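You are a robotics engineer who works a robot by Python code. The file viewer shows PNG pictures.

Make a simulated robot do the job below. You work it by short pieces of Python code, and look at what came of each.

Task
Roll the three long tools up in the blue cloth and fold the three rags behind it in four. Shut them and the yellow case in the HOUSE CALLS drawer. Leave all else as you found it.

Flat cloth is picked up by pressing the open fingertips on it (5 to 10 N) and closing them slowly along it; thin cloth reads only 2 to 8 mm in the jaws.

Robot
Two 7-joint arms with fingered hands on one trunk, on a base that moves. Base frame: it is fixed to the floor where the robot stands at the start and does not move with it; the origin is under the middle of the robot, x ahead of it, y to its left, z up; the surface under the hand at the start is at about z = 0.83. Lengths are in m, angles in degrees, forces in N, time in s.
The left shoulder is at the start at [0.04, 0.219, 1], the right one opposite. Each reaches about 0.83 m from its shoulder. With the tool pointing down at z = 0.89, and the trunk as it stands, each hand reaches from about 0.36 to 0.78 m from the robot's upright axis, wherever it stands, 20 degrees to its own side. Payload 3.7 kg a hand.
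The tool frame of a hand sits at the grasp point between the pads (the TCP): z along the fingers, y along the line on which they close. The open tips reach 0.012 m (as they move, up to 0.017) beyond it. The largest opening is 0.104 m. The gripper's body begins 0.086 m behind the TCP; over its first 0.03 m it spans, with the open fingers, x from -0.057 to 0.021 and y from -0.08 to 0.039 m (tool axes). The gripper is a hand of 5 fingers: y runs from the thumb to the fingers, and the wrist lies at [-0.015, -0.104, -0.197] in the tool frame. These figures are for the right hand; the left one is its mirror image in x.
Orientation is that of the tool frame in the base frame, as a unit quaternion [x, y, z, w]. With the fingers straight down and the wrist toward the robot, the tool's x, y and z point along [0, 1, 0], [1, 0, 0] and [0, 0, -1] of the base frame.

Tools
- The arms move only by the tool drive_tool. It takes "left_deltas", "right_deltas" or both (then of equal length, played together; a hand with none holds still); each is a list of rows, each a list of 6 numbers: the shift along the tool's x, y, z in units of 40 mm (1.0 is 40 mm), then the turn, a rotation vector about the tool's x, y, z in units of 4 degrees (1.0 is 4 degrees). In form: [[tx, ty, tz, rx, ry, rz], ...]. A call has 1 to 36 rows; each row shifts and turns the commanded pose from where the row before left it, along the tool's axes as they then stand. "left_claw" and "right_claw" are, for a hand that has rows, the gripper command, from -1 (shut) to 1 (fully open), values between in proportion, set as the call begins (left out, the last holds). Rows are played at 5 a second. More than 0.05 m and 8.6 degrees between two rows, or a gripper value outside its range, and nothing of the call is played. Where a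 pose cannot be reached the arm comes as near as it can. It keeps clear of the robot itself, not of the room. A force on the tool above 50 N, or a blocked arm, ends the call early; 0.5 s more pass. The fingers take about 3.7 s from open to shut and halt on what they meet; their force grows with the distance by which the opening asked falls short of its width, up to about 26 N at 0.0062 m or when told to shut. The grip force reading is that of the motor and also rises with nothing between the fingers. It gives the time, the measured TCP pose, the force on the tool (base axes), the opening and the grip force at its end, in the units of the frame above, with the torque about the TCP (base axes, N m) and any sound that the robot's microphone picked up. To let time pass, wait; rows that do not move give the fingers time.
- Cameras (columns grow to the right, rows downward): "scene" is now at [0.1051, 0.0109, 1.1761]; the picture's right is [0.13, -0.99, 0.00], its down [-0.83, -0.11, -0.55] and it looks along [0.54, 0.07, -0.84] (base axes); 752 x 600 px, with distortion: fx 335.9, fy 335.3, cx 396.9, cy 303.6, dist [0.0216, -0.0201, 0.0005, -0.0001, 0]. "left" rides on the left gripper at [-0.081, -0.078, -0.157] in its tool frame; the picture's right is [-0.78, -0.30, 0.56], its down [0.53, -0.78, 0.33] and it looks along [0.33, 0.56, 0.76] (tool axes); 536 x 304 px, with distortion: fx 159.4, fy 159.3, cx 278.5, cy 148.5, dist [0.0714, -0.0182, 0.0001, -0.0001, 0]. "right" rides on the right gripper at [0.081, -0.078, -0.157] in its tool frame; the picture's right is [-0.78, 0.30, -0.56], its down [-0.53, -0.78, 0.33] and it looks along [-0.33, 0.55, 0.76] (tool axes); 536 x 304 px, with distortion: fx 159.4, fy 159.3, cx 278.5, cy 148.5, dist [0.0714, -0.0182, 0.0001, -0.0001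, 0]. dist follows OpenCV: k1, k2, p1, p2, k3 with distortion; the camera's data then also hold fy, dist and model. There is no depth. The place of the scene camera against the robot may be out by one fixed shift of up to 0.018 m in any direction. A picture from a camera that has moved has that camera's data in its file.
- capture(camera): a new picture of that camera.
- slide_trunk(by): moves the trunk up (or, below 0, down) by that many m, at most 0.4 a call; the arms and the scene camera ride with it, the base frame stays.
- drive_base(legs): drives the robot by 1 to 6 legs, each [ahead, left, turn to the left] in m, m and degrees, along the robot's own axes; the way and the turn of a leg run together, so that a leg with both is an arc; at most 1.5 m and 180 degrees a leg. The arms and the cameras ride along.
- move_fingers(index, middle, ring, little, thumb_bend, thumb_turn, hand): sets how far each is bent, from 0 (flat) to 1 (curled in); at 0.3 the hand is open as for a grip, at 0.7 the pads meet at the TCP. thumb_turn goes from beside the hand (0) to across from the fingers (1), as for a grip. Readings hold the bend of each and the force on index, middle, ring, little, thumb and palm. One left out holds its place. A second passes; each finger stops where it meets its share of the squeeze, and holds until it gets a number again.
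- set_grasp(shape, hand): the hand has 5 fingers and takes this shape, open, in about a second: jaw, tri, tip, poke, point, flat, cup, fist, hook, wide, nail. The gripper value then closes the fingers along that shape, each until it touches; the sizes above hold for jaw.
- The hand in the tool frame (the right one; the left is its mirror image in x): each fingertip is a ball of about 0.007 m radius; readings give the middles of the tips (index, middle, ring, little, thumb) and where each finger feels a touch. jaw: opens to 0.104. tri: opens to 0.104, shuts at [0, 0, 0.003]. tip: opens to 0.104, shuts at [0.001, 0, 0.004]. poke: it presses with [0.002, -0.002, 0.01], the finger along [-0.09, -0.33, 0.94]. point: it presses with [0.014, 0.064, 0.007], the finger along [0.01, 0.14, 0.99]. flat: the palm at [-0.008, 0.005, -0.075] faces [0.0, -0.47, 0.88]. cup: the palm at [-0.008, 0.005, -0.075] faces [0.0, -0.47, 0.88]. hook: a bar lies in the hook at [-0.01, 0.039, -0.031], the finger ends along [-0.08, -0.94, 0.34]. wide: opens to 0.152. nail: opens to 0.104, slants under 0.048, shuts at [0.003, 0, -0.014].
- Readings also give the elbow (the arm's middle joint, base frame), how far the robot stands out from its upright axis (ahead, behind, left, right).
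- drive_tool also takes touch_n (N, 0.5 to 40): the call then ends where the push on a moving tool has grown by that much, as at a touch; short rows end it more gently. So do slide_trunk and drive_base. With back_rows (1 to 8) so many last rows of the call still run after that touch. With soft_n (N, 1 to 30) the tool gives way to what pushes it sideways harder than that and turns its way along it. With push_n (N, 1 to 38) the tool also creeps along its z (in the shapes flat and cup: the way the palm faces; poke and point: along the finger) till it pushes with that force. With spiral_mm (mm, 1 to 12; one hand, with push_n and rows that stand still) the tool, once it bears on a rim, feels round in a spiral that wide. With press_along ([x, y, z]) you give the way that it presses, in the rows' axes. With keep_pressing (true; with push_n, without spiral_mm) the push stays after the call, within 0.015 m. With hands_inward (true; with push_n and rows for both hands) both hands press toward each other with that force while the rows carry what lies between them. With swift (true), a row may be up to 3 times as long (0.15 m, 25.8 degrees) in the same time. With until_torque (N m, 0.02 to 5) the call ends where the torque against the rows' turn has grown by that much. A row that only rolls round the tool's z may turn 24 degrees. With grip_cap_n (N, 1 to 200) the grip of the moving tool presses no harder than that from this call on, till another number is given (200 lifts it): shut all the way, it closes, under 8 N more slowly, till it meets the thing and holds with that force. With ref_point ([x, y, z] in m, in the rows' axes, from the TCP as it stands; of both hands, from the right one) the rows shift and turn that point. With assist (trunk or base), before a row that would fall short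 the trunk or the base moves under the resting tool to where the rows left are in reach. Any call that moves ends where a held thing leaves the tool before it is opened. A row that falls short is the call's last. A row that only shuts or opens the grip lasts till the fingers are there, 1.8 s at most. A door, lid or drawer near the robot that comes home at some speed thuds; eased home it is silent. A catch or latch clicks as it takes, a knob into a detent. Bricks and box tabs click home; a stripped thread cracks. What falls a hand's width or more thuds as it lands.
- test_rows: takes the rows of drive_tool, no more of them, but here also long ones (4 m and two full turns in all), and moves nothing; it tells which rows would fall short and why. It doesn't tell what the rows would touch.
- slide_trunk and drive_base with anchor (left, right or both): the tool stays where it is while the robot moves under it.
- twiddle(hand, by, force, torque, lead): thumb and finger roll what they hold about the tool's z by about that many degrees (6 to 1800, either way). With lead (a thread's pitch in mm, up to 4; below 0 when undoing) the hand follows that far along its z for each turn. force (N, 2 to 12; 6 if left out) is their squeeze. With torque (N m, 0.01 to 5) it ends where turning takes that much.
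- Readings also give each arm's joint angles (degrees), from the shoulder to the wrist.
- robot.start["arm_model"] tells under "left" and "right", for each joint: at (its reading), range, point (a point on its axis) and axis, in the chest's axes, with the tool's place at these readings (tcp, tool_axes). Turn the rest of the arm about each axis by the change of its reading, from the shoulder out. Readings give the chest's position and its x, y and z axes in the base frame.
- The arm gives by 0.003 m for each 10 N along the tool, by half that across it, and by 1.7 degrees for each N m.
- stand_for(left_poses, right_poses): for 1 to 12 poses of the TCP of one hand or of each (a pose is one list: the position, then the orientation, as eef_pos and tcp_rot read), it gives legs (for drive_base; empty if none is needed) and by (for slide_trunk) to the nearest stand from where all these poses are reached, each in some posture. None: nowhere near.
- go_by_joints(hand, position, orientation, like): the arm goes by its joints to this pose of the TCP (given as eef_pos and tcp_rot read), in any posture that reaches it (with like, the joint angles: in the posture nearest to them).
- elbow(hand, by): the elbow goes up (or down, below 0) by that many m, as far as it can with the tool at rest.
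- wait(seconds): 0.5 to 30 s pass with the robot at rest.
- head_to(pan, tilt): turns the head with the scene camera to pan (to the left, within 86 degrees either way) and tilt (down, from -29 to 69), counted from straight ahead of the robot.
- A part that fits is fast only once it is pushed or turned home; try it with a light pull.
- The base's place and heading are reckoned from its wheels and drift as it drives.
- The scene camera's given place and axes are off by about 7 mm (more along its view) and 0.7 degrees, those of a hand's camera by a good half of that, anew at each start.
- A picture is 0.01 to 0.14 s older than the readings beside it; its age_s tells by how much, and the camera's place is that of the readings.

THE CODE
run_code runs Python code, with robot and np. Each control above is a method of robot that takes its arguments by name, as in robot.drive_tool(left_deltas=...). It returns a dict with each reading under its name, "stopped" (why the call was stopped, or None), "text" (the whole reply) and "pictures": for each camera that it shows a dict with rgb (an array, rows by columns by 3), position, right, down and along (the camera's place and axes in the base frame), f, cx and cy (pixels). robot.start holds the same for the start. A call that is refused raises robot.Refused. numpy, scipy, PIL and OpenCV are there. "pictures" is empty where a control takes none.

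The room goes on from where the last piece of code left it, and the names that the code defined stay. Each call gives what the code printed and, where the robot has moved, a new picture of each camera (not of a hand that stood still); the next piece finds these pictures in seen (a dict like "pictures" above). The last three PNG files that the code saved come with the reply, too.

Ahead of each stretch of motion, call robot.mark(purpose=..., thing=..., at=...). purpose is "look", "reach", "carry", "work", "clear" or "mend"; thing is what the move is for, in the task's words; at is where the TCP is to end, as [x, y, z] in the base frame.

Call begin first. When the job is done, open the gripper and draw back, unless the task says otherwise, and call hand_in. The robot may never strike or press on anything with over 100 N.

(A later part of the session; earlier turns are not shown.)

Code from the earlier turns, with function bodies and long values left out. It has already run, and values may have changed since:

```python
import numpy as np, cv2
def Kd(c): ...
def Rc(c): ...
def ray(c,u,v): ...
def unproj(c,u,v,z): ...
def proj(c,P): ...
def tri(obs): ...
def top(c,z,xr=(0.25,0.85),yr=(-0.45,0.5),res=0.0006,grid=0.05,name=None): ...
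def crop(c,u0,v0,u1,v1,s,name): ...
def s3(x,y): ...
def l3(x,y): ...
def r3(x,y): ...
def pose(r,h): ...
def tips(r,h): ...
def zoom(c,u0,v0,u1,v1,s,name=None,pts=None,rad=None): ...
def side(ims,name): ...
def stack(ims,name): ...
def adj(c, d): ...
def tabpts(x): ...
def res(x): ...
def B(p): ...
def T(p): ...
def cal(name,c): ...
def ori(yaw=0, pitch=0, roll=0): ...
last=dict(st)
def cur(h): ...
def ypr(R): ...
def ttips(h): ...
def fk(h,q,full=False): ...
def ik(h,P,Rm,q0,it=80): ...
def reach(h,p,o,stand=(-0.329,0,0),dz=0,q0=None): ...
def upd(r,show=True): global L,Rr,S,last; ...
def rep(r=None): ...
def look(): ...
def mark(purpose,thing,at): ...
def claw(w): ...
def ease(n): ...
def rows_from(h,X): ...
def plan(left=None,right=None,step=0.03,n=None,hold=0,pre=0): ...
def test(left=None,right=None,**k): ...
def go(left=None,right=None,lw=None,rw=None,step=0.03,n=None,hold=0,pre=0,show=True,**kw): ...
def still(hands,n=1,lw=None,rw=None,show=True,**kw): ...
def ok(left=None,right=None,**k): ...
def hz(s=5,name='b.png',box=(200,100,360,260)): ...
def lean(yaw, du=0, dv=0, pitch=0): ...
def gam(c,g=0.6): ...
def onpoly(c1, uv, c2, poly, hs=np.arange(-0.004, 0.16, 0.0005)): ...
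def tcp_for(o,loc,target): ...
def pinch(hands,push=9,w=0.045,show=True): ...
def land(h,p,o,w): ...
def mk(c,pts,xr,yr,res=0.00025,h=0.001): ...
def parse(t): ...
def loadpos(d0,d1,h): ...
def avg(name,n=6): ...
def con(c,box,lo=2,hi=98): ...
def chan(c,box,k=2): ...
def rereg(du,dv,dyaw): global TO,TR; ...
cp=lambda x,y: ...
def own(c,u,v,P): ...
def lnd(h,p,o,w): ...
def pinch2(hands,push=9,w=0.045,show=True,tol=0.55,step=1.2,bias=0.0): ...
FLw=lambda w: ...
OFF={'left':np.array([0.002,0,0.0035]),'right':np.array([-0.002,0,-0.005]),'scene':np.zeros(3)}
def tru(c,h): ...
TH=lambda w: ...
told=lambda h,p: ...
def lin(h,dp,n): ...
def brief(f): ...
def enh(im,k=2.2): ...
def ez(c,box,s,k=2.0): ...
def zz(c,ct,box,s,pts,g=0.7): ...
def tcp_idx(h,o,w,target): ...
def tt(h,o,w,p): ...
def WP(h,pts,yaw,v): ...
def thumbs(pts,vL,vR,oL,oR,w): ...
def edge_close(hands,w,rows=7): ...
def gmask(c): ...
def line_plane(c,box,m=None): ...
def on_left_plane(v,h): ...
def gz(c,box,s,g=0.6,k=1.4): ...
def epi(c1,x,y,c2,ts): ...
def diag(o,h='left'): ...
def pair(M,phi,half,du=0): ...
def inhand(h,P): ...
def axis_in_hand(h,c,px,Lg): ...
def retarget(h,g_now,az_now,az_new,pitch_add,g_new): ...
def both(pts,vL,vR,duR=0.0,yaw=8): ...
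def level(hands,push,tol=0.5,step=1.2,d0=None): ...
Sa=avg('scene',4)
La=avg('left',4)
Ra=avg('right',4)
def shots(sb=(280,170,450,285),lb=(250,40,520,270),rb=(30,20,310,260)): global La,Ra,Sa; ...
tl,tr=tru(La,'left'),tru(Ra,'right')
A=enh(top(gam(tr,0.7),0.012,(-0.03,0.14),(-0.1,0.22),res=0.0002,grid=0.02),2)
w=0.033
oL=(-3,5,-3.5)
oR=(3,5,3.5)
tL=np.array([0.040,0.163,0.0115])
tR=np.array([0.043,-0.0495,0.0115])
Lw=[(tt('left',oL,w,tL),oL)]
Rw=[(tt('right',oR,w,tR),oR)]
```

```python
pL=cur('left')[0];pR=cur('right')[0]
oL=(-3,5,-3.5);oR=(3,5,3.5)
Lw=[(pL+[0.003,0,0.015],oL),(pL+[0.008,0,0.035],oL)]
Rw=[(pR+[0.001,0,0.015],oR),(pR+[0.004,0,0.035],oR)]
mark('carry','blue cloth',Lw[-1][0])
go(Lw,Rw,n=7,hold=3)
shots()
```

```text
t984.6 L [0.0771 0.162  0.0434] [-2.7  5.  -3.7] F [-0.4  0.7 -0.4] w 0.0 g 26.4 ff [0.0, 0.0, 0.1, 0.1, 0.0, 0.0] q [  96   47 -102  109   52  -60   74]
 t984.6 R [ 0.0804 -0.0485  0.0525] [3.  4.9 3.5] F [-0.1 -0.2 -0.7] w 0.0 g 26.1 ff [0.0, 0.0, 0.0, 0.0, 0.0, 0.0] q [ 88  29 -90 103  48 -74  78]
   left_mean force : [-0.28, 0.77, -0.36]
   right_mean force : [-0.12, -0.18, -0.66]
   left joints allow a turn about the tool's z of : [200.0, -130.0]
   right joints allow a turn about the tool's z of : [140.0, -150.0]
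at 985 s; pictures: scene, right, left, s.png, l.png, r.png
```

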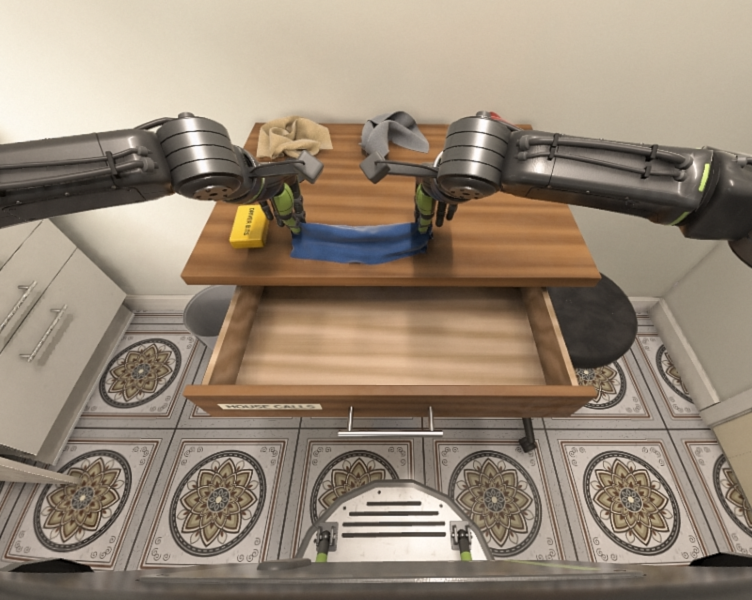

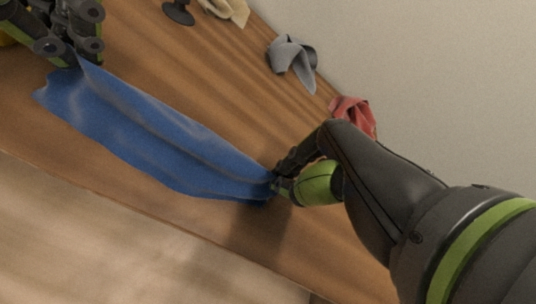

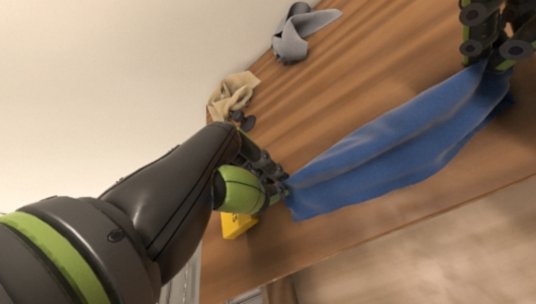

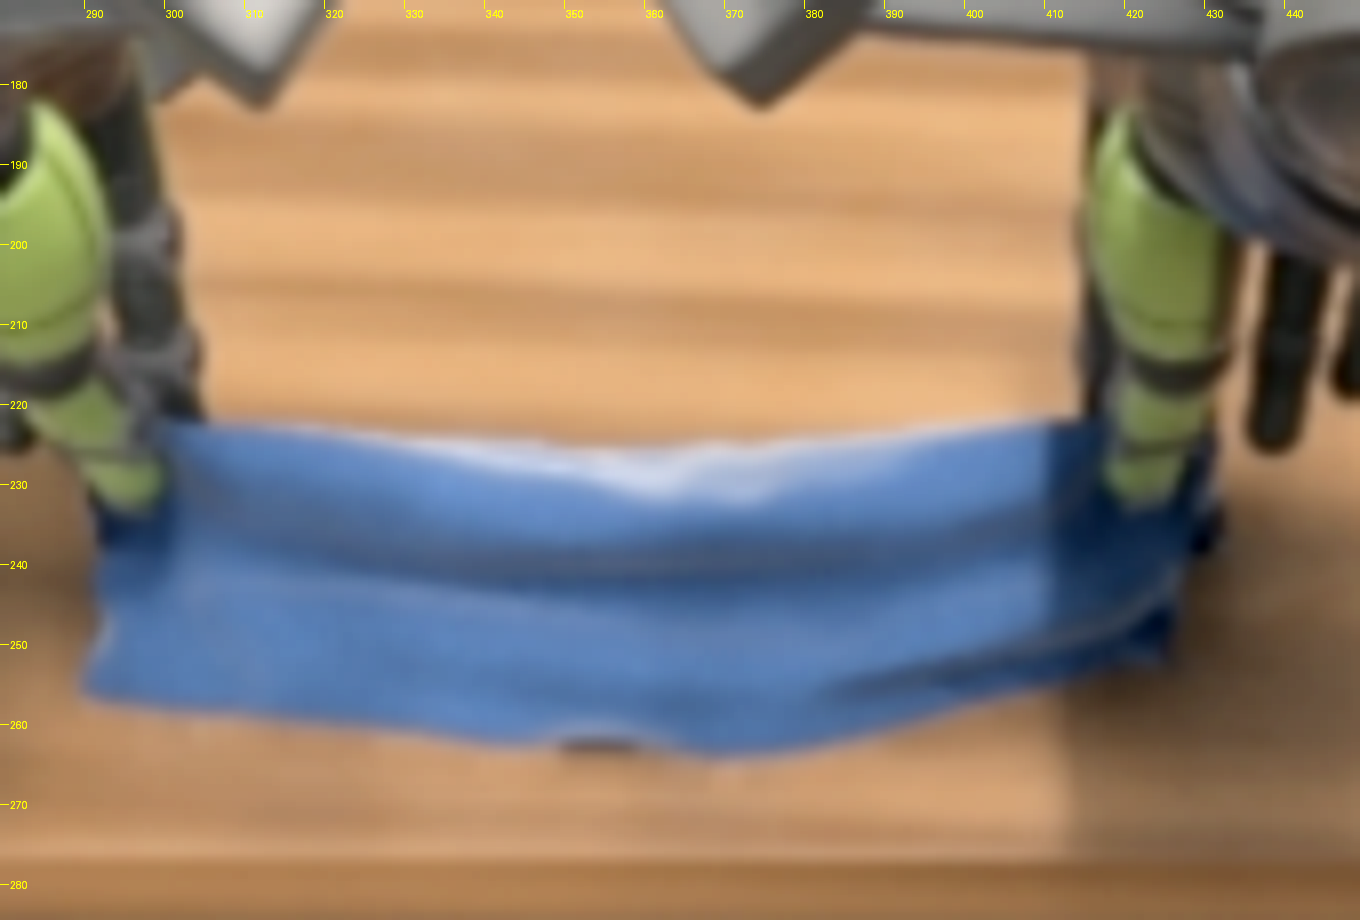

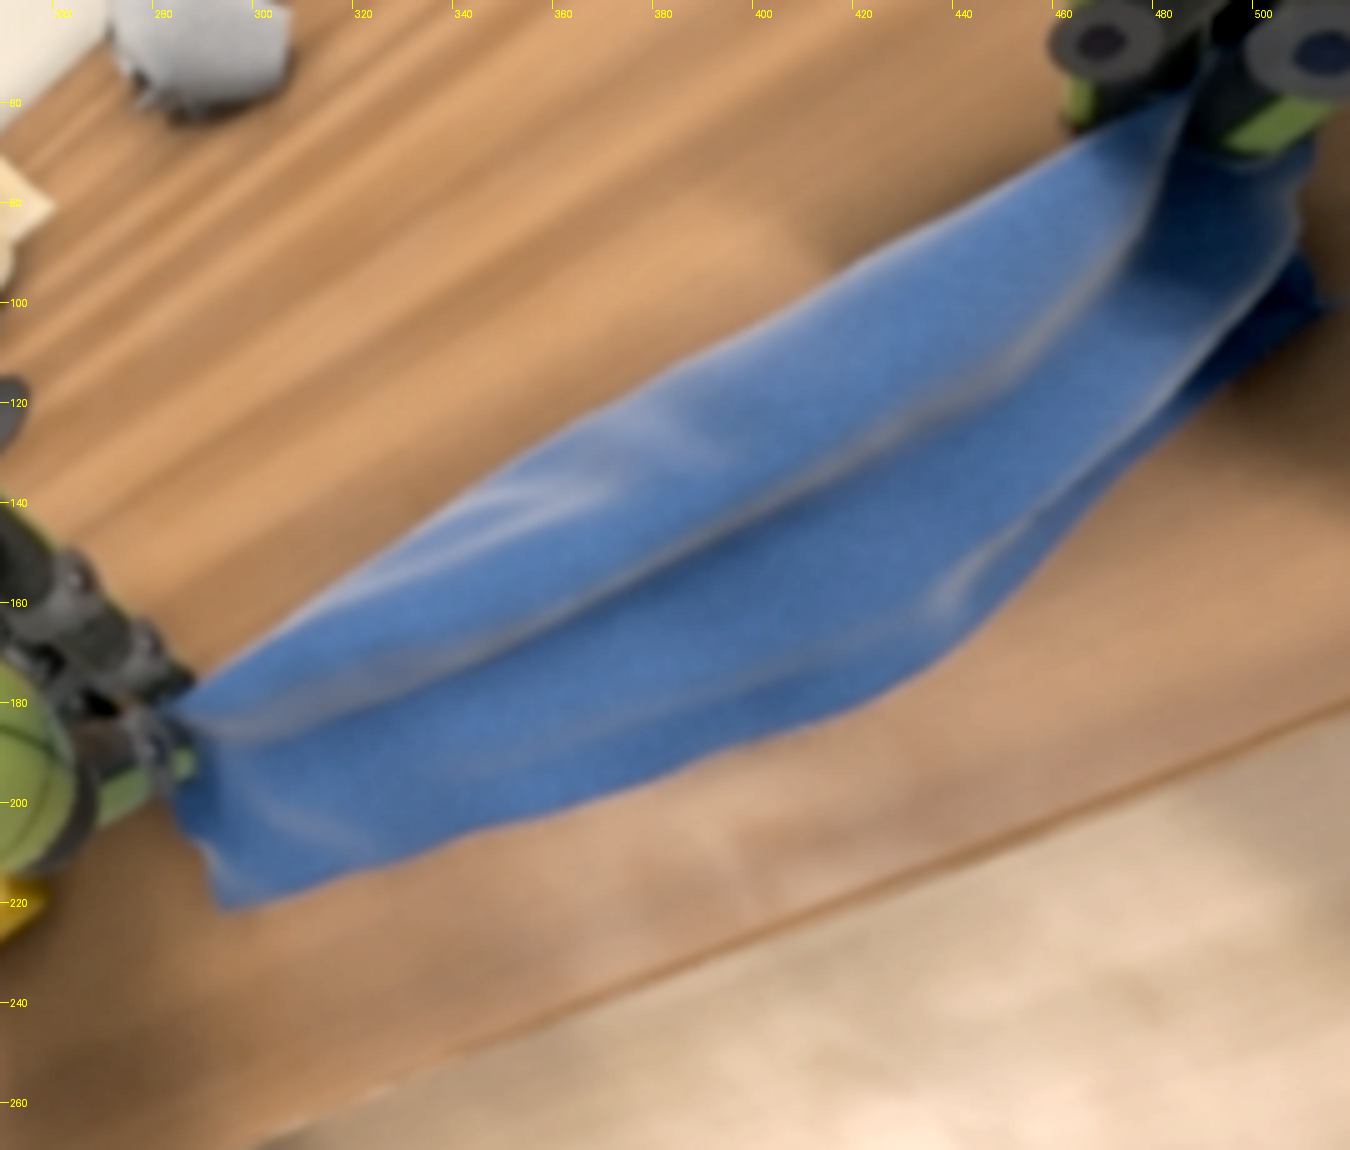

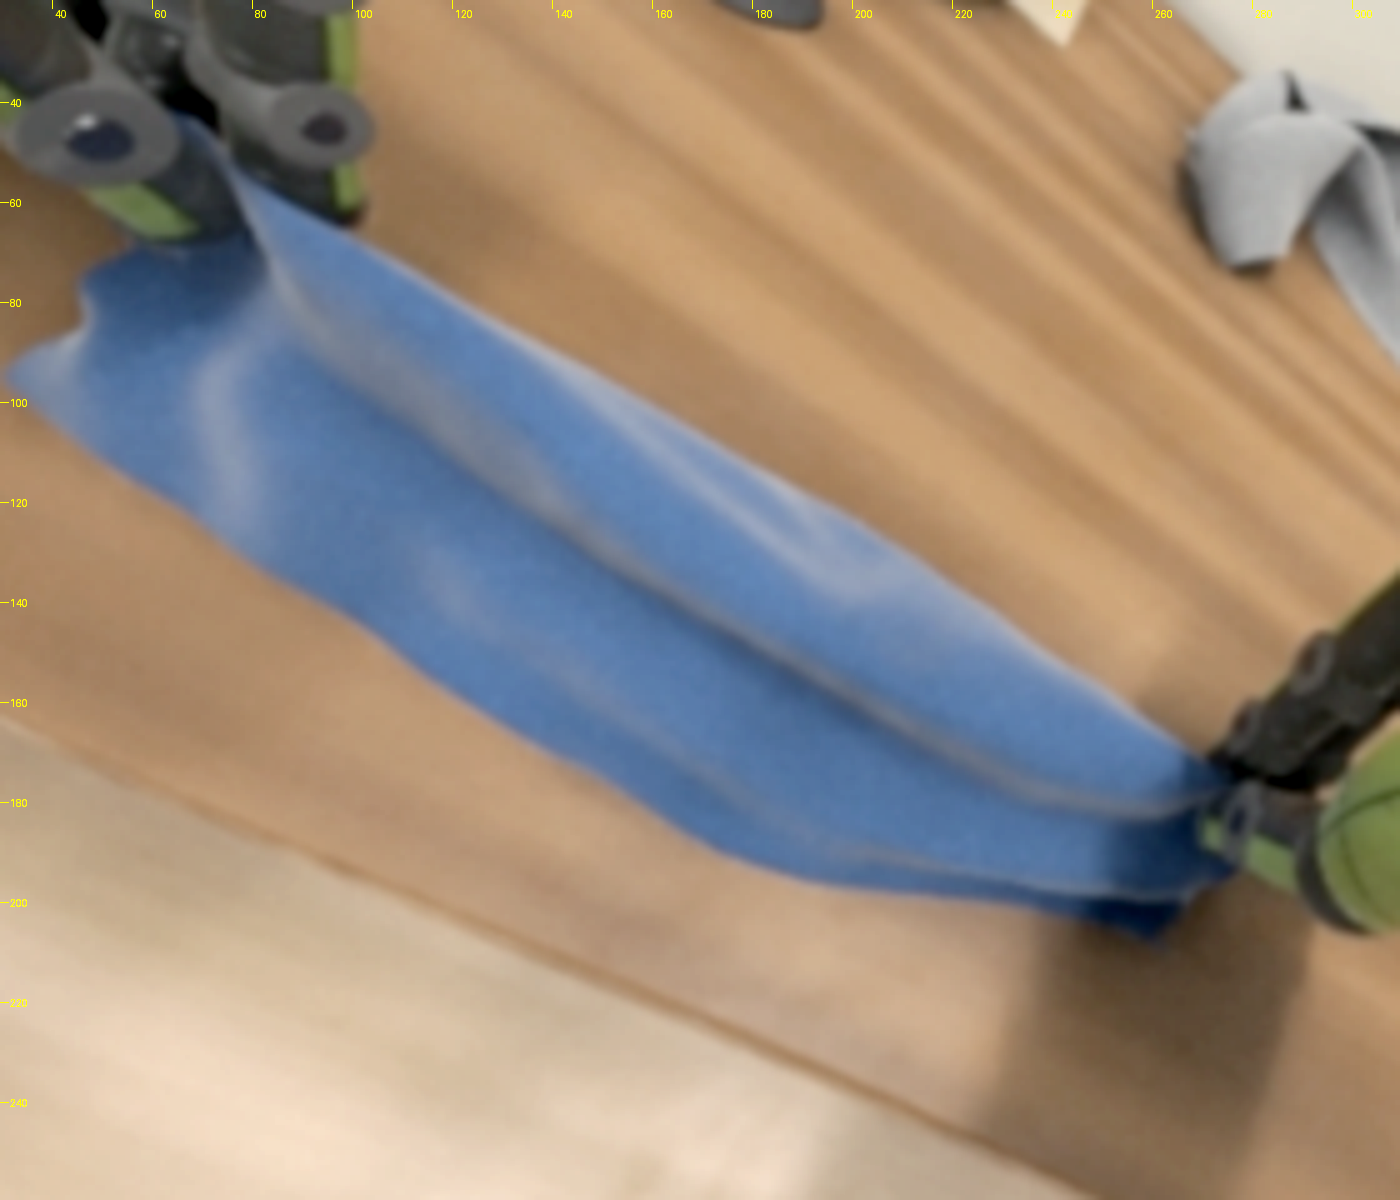

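```python
pL=cur('left')[0];pR=cur('right')[0]
Lw=[((0.072,0.163,0.085),(-5,5,-3.5))]
Rw=[((0.076,-0.0495,0.0935),(5,5,3.5))]
go(Lw,Rw,n=7,hold=3)
shots()
```

```text
t990.1 L [0.0721 0.1628 0.0849] [-5.2  4.8 -3.4] F [-0.3  0.7 -0.3] w 0.0 g 26.1 ff [0.1, 0.1, 0.0, 0.0, 0.0, 0.1] q [ 101   48 -101  110   59  -61   68]
 t990.1 R [ 0.0758 -0.0495  0.0928] [5.  5.1 3.4] F [ 0.1  0.1 -0.7] w 0.0 g 26.1 ff [0.0, 0.0, 0.0, 0.1, 0.0, 0.0] q [ 92  30 -88 104  53 -75  75]
   left_mean force : [-0.1, 0.83, -0.24]
   right_mean force : [0.1, 0.04, -0.59]
   left joints allow a turn about the tool's z of : [190.0, -140.0]
   right joints allow a turn about the tool's z of : [140.0, -150.0]
at 991 s; pictures: scene, right, left, s.png, l.png, r.png
```

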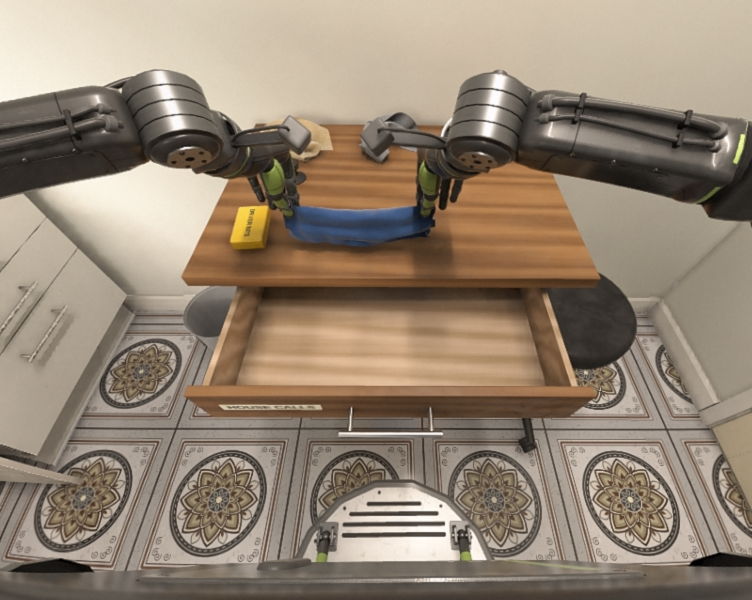

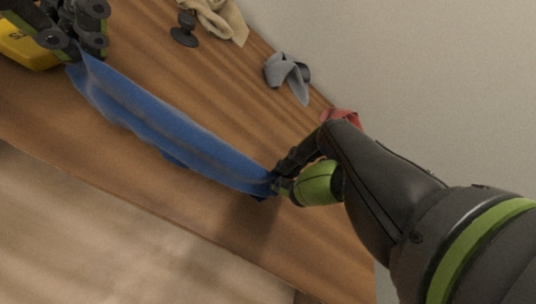

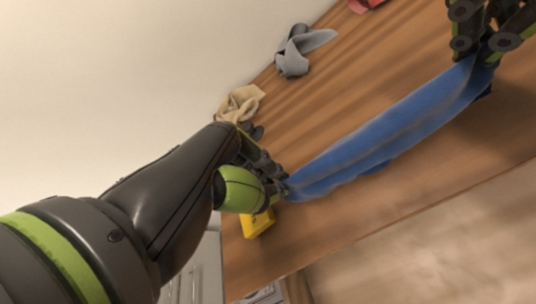

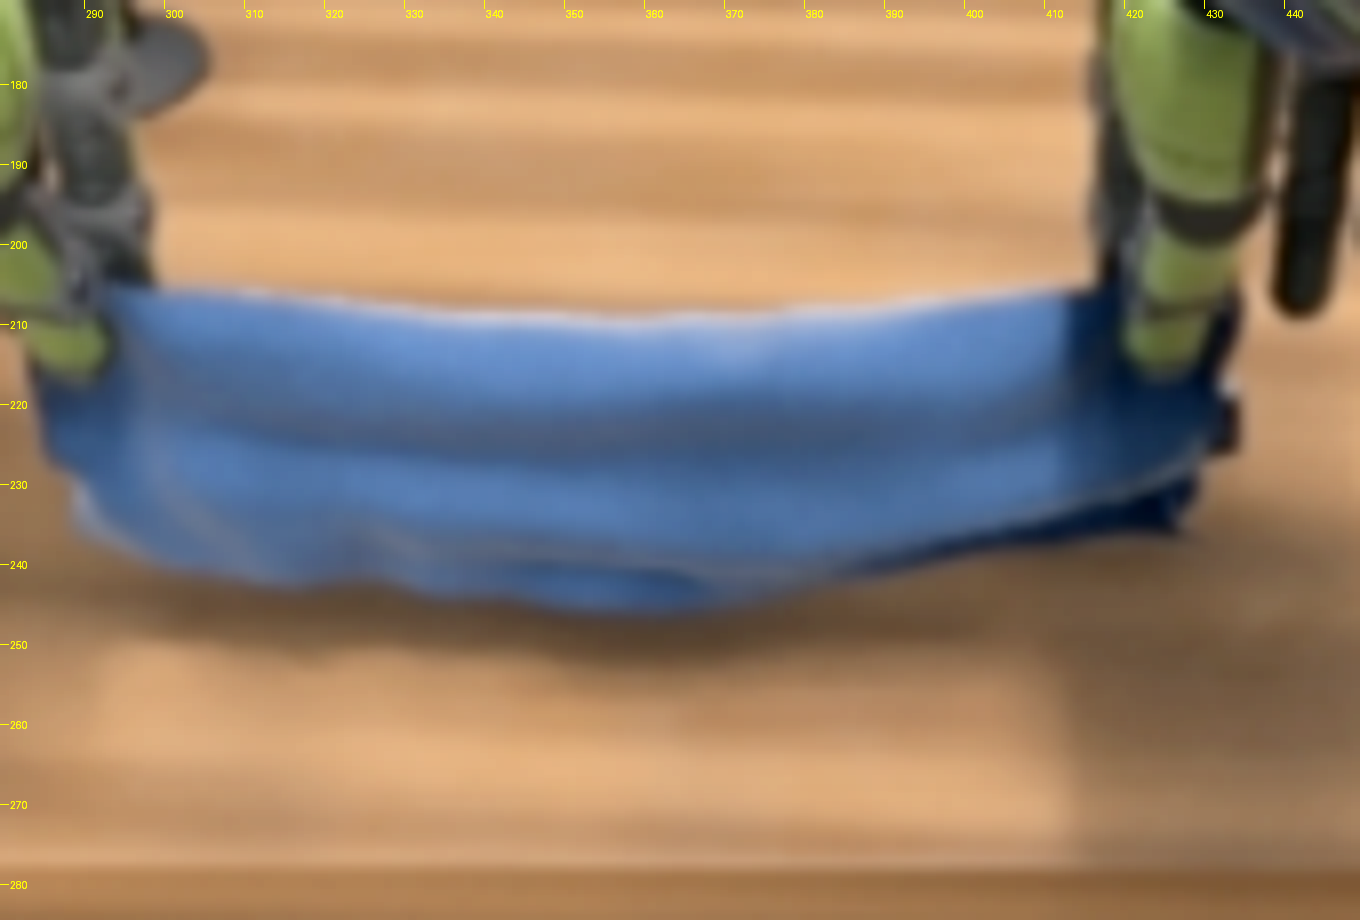

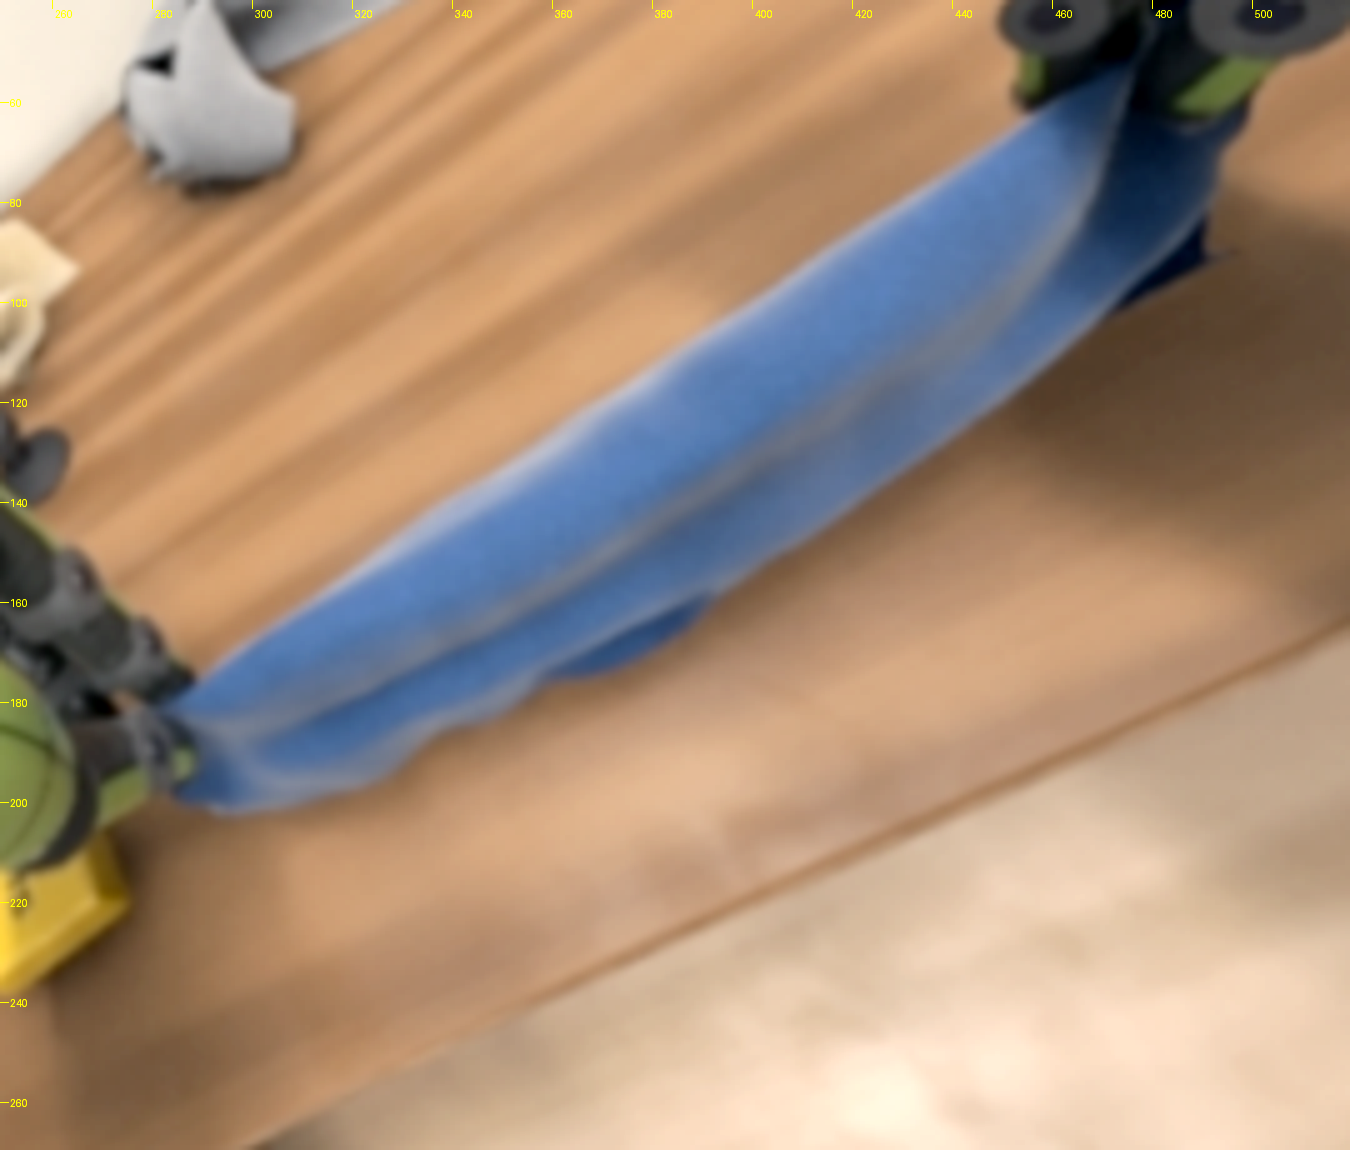

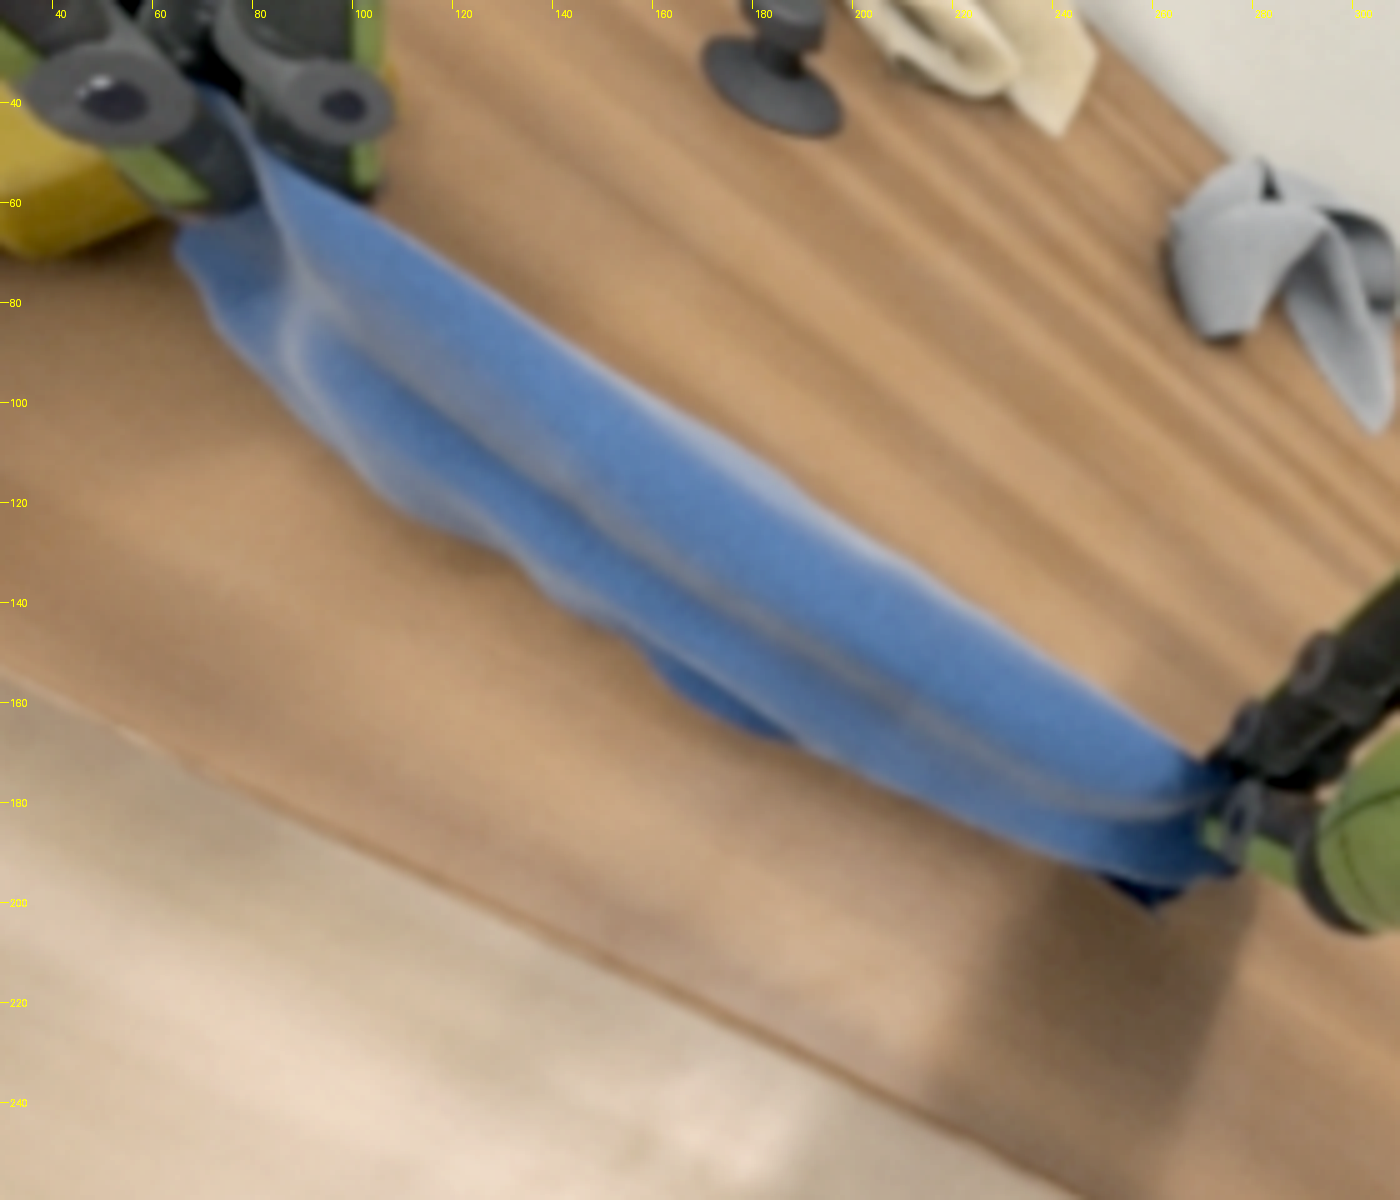

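```python
def TW(h,pts,v,yaw,roll):  # true (u,h,pitch) -> waypoints
    return [(told(h,np.array([u,vv,z])),(yaw,p,roll)) for (u,z,p),vv in zip(pts,v)]
pts=[(0.02,0.088,10),(-0.03,0.07,17),(-0.04,0.02,20),(-0.036,-0.02,20),(-0.032,-0.045,20)]
dv=np.array([0.01,0.02,0.025,0.025,0.025])
Lw=TW('left',pts,0.163+dv,-8,-2.5);Rw=TW('right',pts,-0.0495+dv,8,2.5)
pts2=[(-0.05,-0.062,19),(-0.066,-0.08,17),(-0.075,-0.095,15)]
L2=TW('left',pts2,[0.188]*3,-8,-2.5);R2=TW('right',pts2,[-0.0245]*3,8,2.5)
if ok(Lw+L2,Rw+R2):
    mark('carry','blue cloth',L2[-1][0])
    go(Lw,Rw,n=18,hold=1)
shots(sb=(250,230,450,370))
```

```text
t997.7 L [-0.0339  0.1878 -0.0491] [-8.2 19.9 -2.4] F [-0.4  0.7 -0.2] w 0.0 g 25.8 ff [0.0, 0.1, 0.0, 0.0, 0.1, 0.0] q [  74   63 -111  133   -2  -60   98]
 t997.7 R [-0.0308 -0.0245 -0.0396] [ 8.  20.2  2.8] F [-0.4 -0.1 -0.2] w 0.0 g 26.1 ff [0.1, 0.1, 0.0, 0.0, 0.0, 0.1] q [  75   28 -107  125    7  -85  104]
   left joints allow a turn about the tool's z of : [60.0, -90.0]
   right joints allow a turn about the tool's z of : [70.0, -240.0]
at 998 s; pictures: scene, right, left, s.png, l.png, r.png
```

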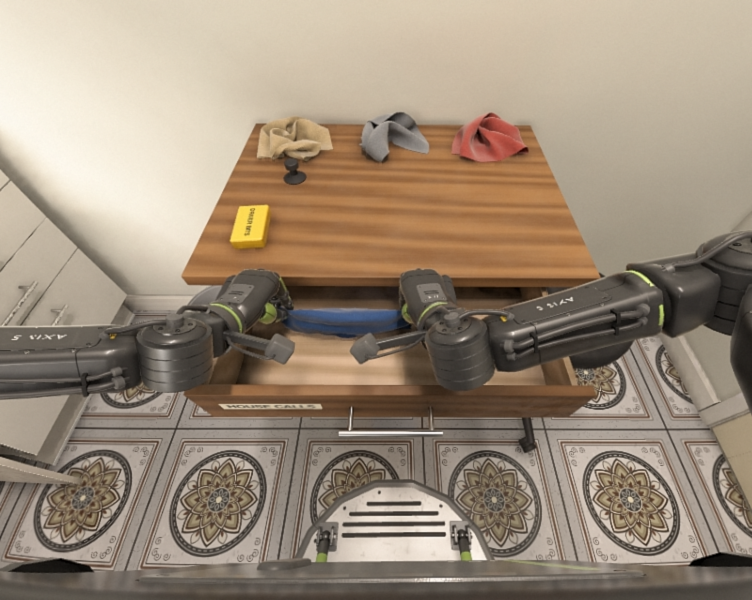

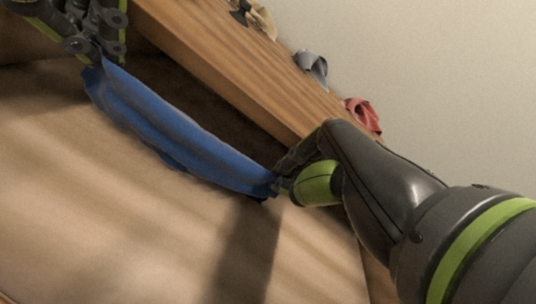

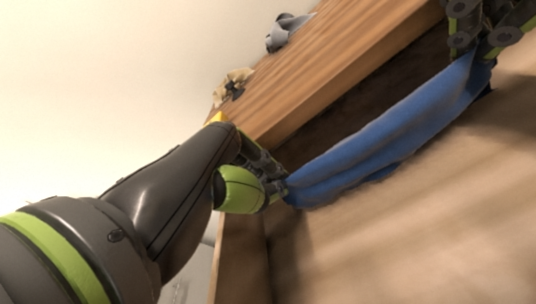

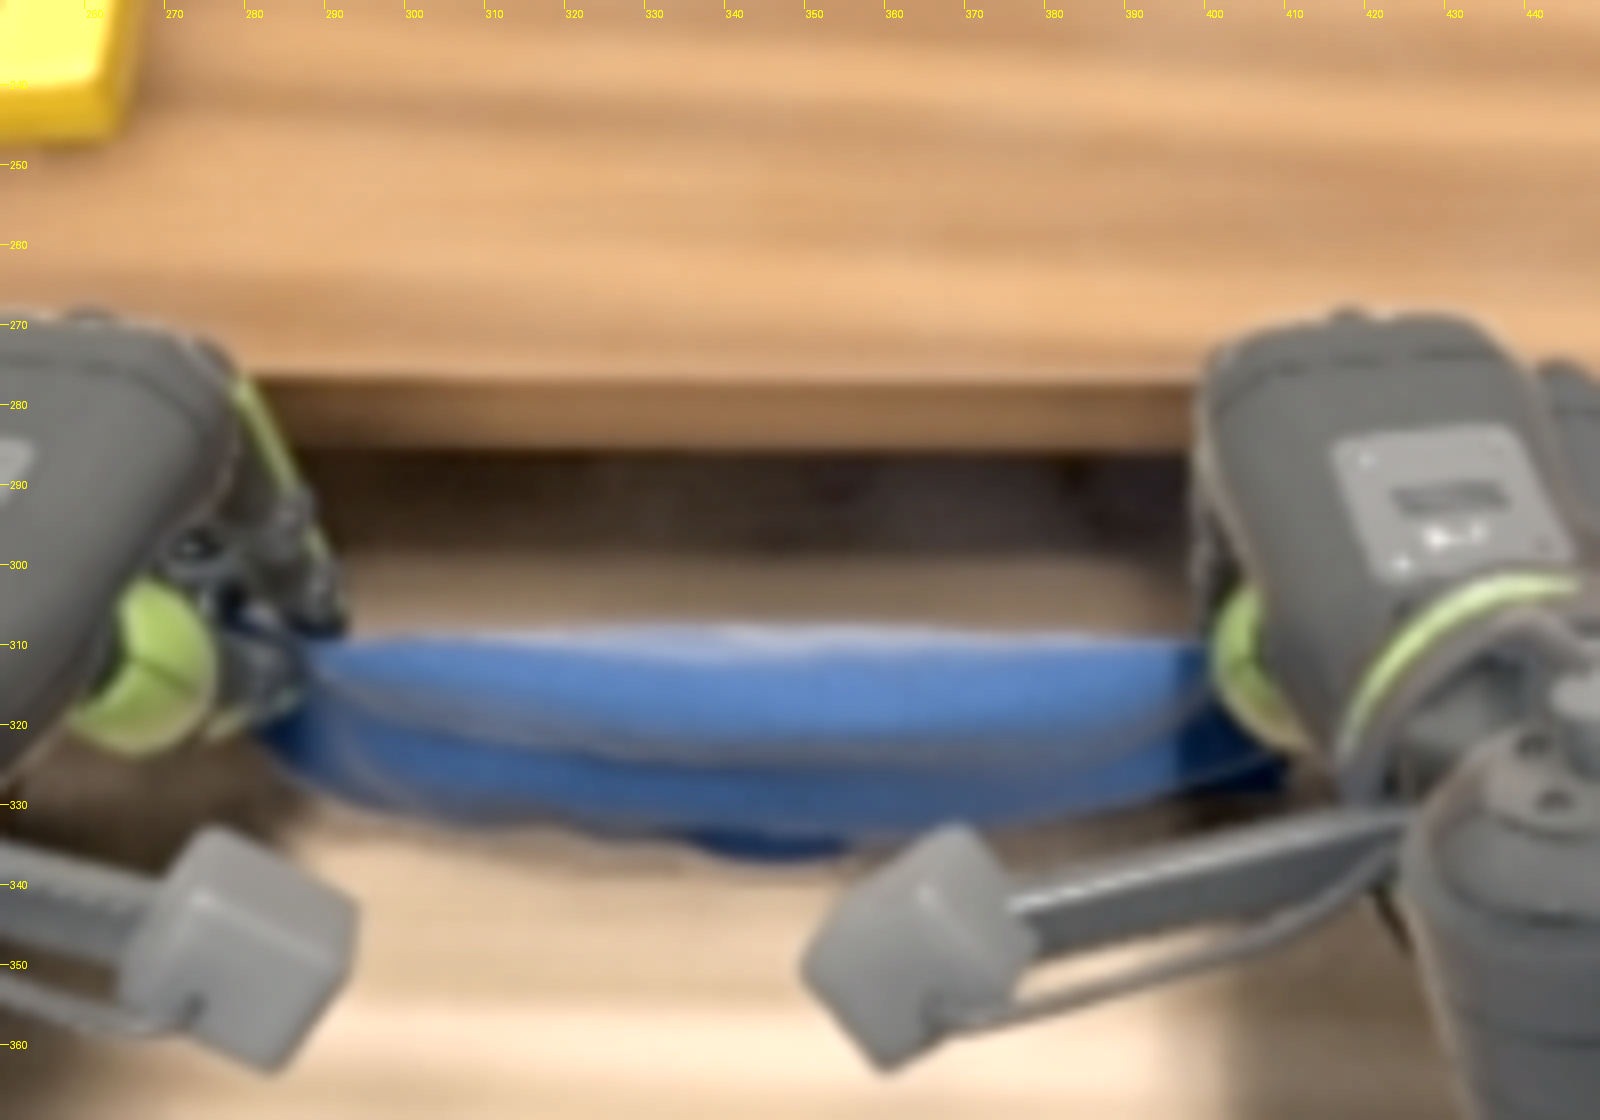

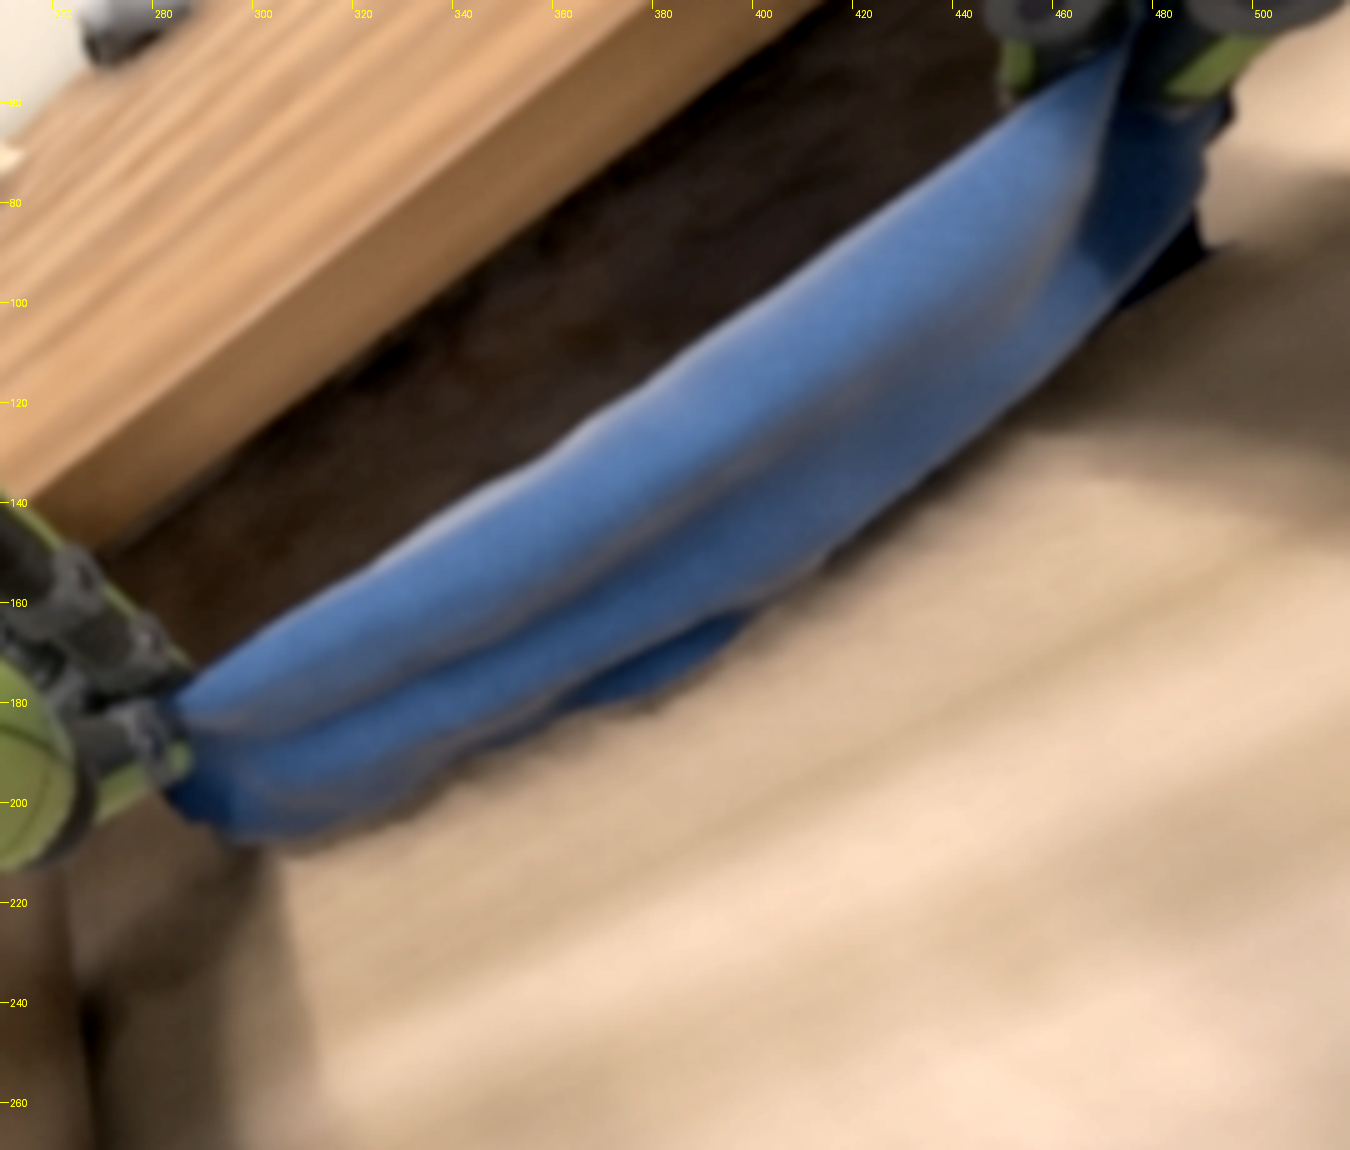

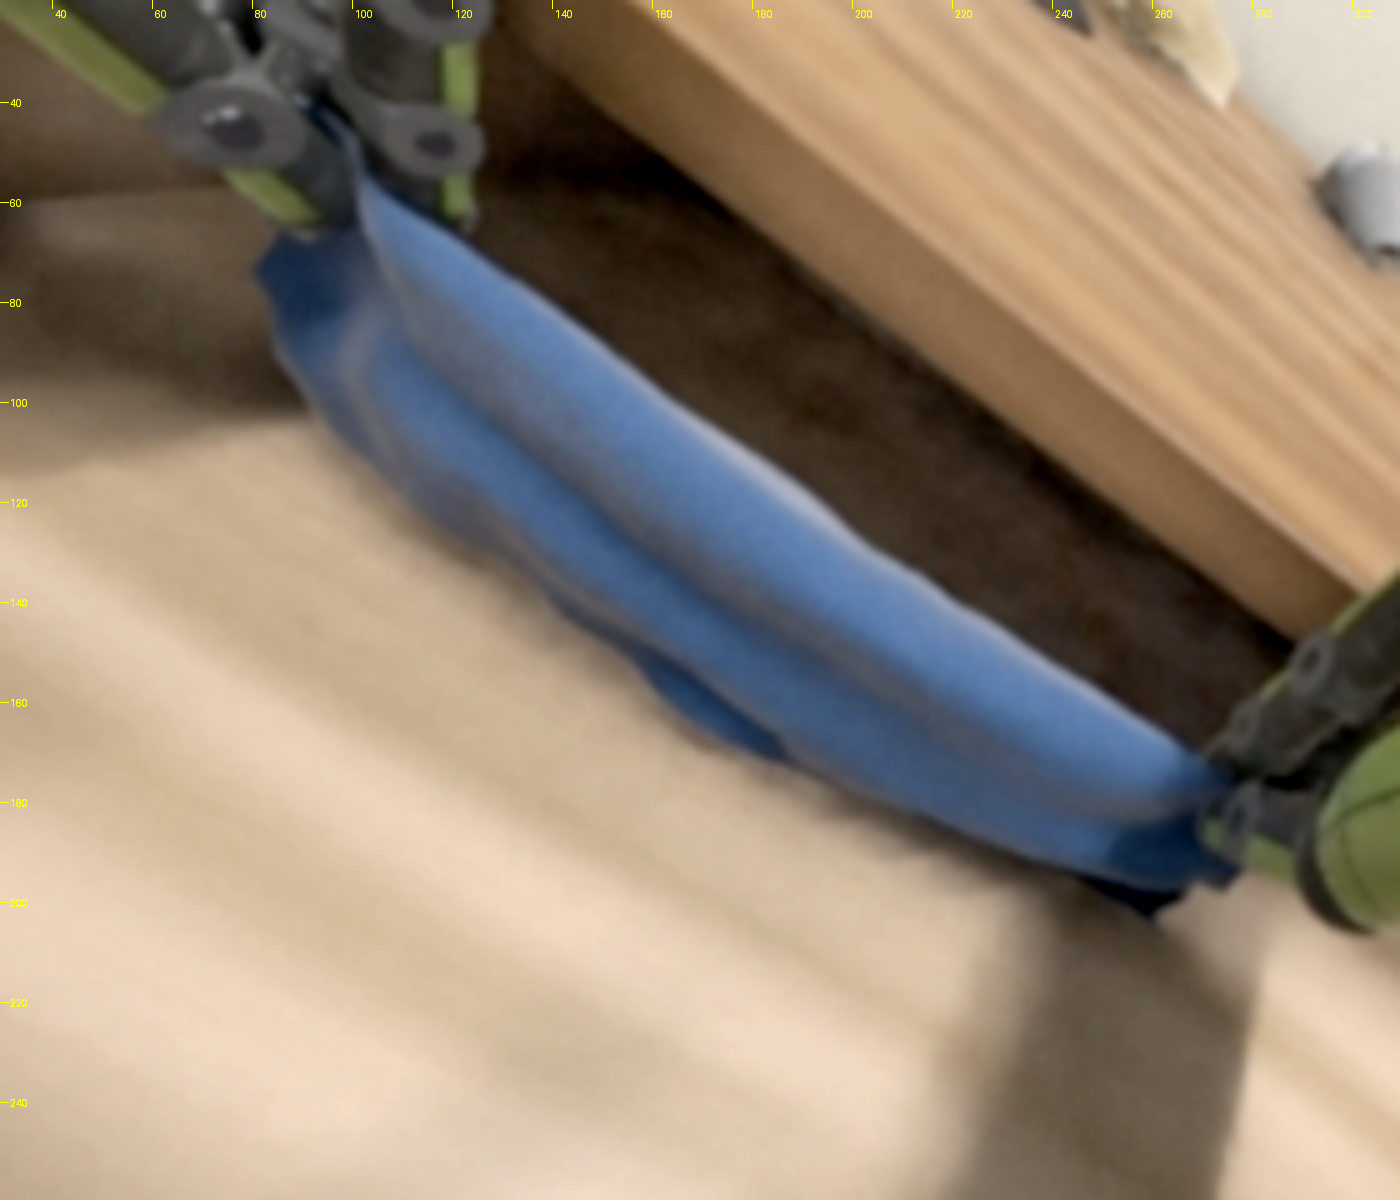

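```python
pts2=[(-0.036,-0.054,20),(-0.054,-0.064,19),(-0.069,-0.075,17)]
L2=TW('left',pts2,[0.188]*3,-8,-2.5);R2=TW('right',pts2,[-0.0245]*3,8,2.5)
go(L2,R2,n=8,hold=2)
shots(sb=(250,260,450,380))
```

```text
t1003.2 L [-0.0711  0.1883 -0.0787] [-7.7 17.3 -2.7] F [-0.1  0.8 -0.4] w 0.0 g 25.7 ff [0.0, 0.0, 0.0, 0.0, 0.0, 0.1] q [  70   63 -114  135   -8  -63  101]
 t1003.2 R [-0.0665 -0.0247 -0.0702] [ 8.2 16.8  2.4] F [ 0.1 -0.2 -0.1] w 0.0 g 26.0 ff [0.1, 0.0, 0.0, 0.1, 0.0, 0.0] q [  71   27 -110  127    5  -88  106]
   left_mean force : [0.0, 0.93, -0.33]
   right_mean force : [-0.04, -0.23, -0.27]
   left joints allow a turn about the tool's z of : [60.0, -90.0]
   right joints allow a turn about the tool's z of : [70.0, -240.0]
at 1004 s; pictures: scene, right, left, s.png, l.png, r.png
```

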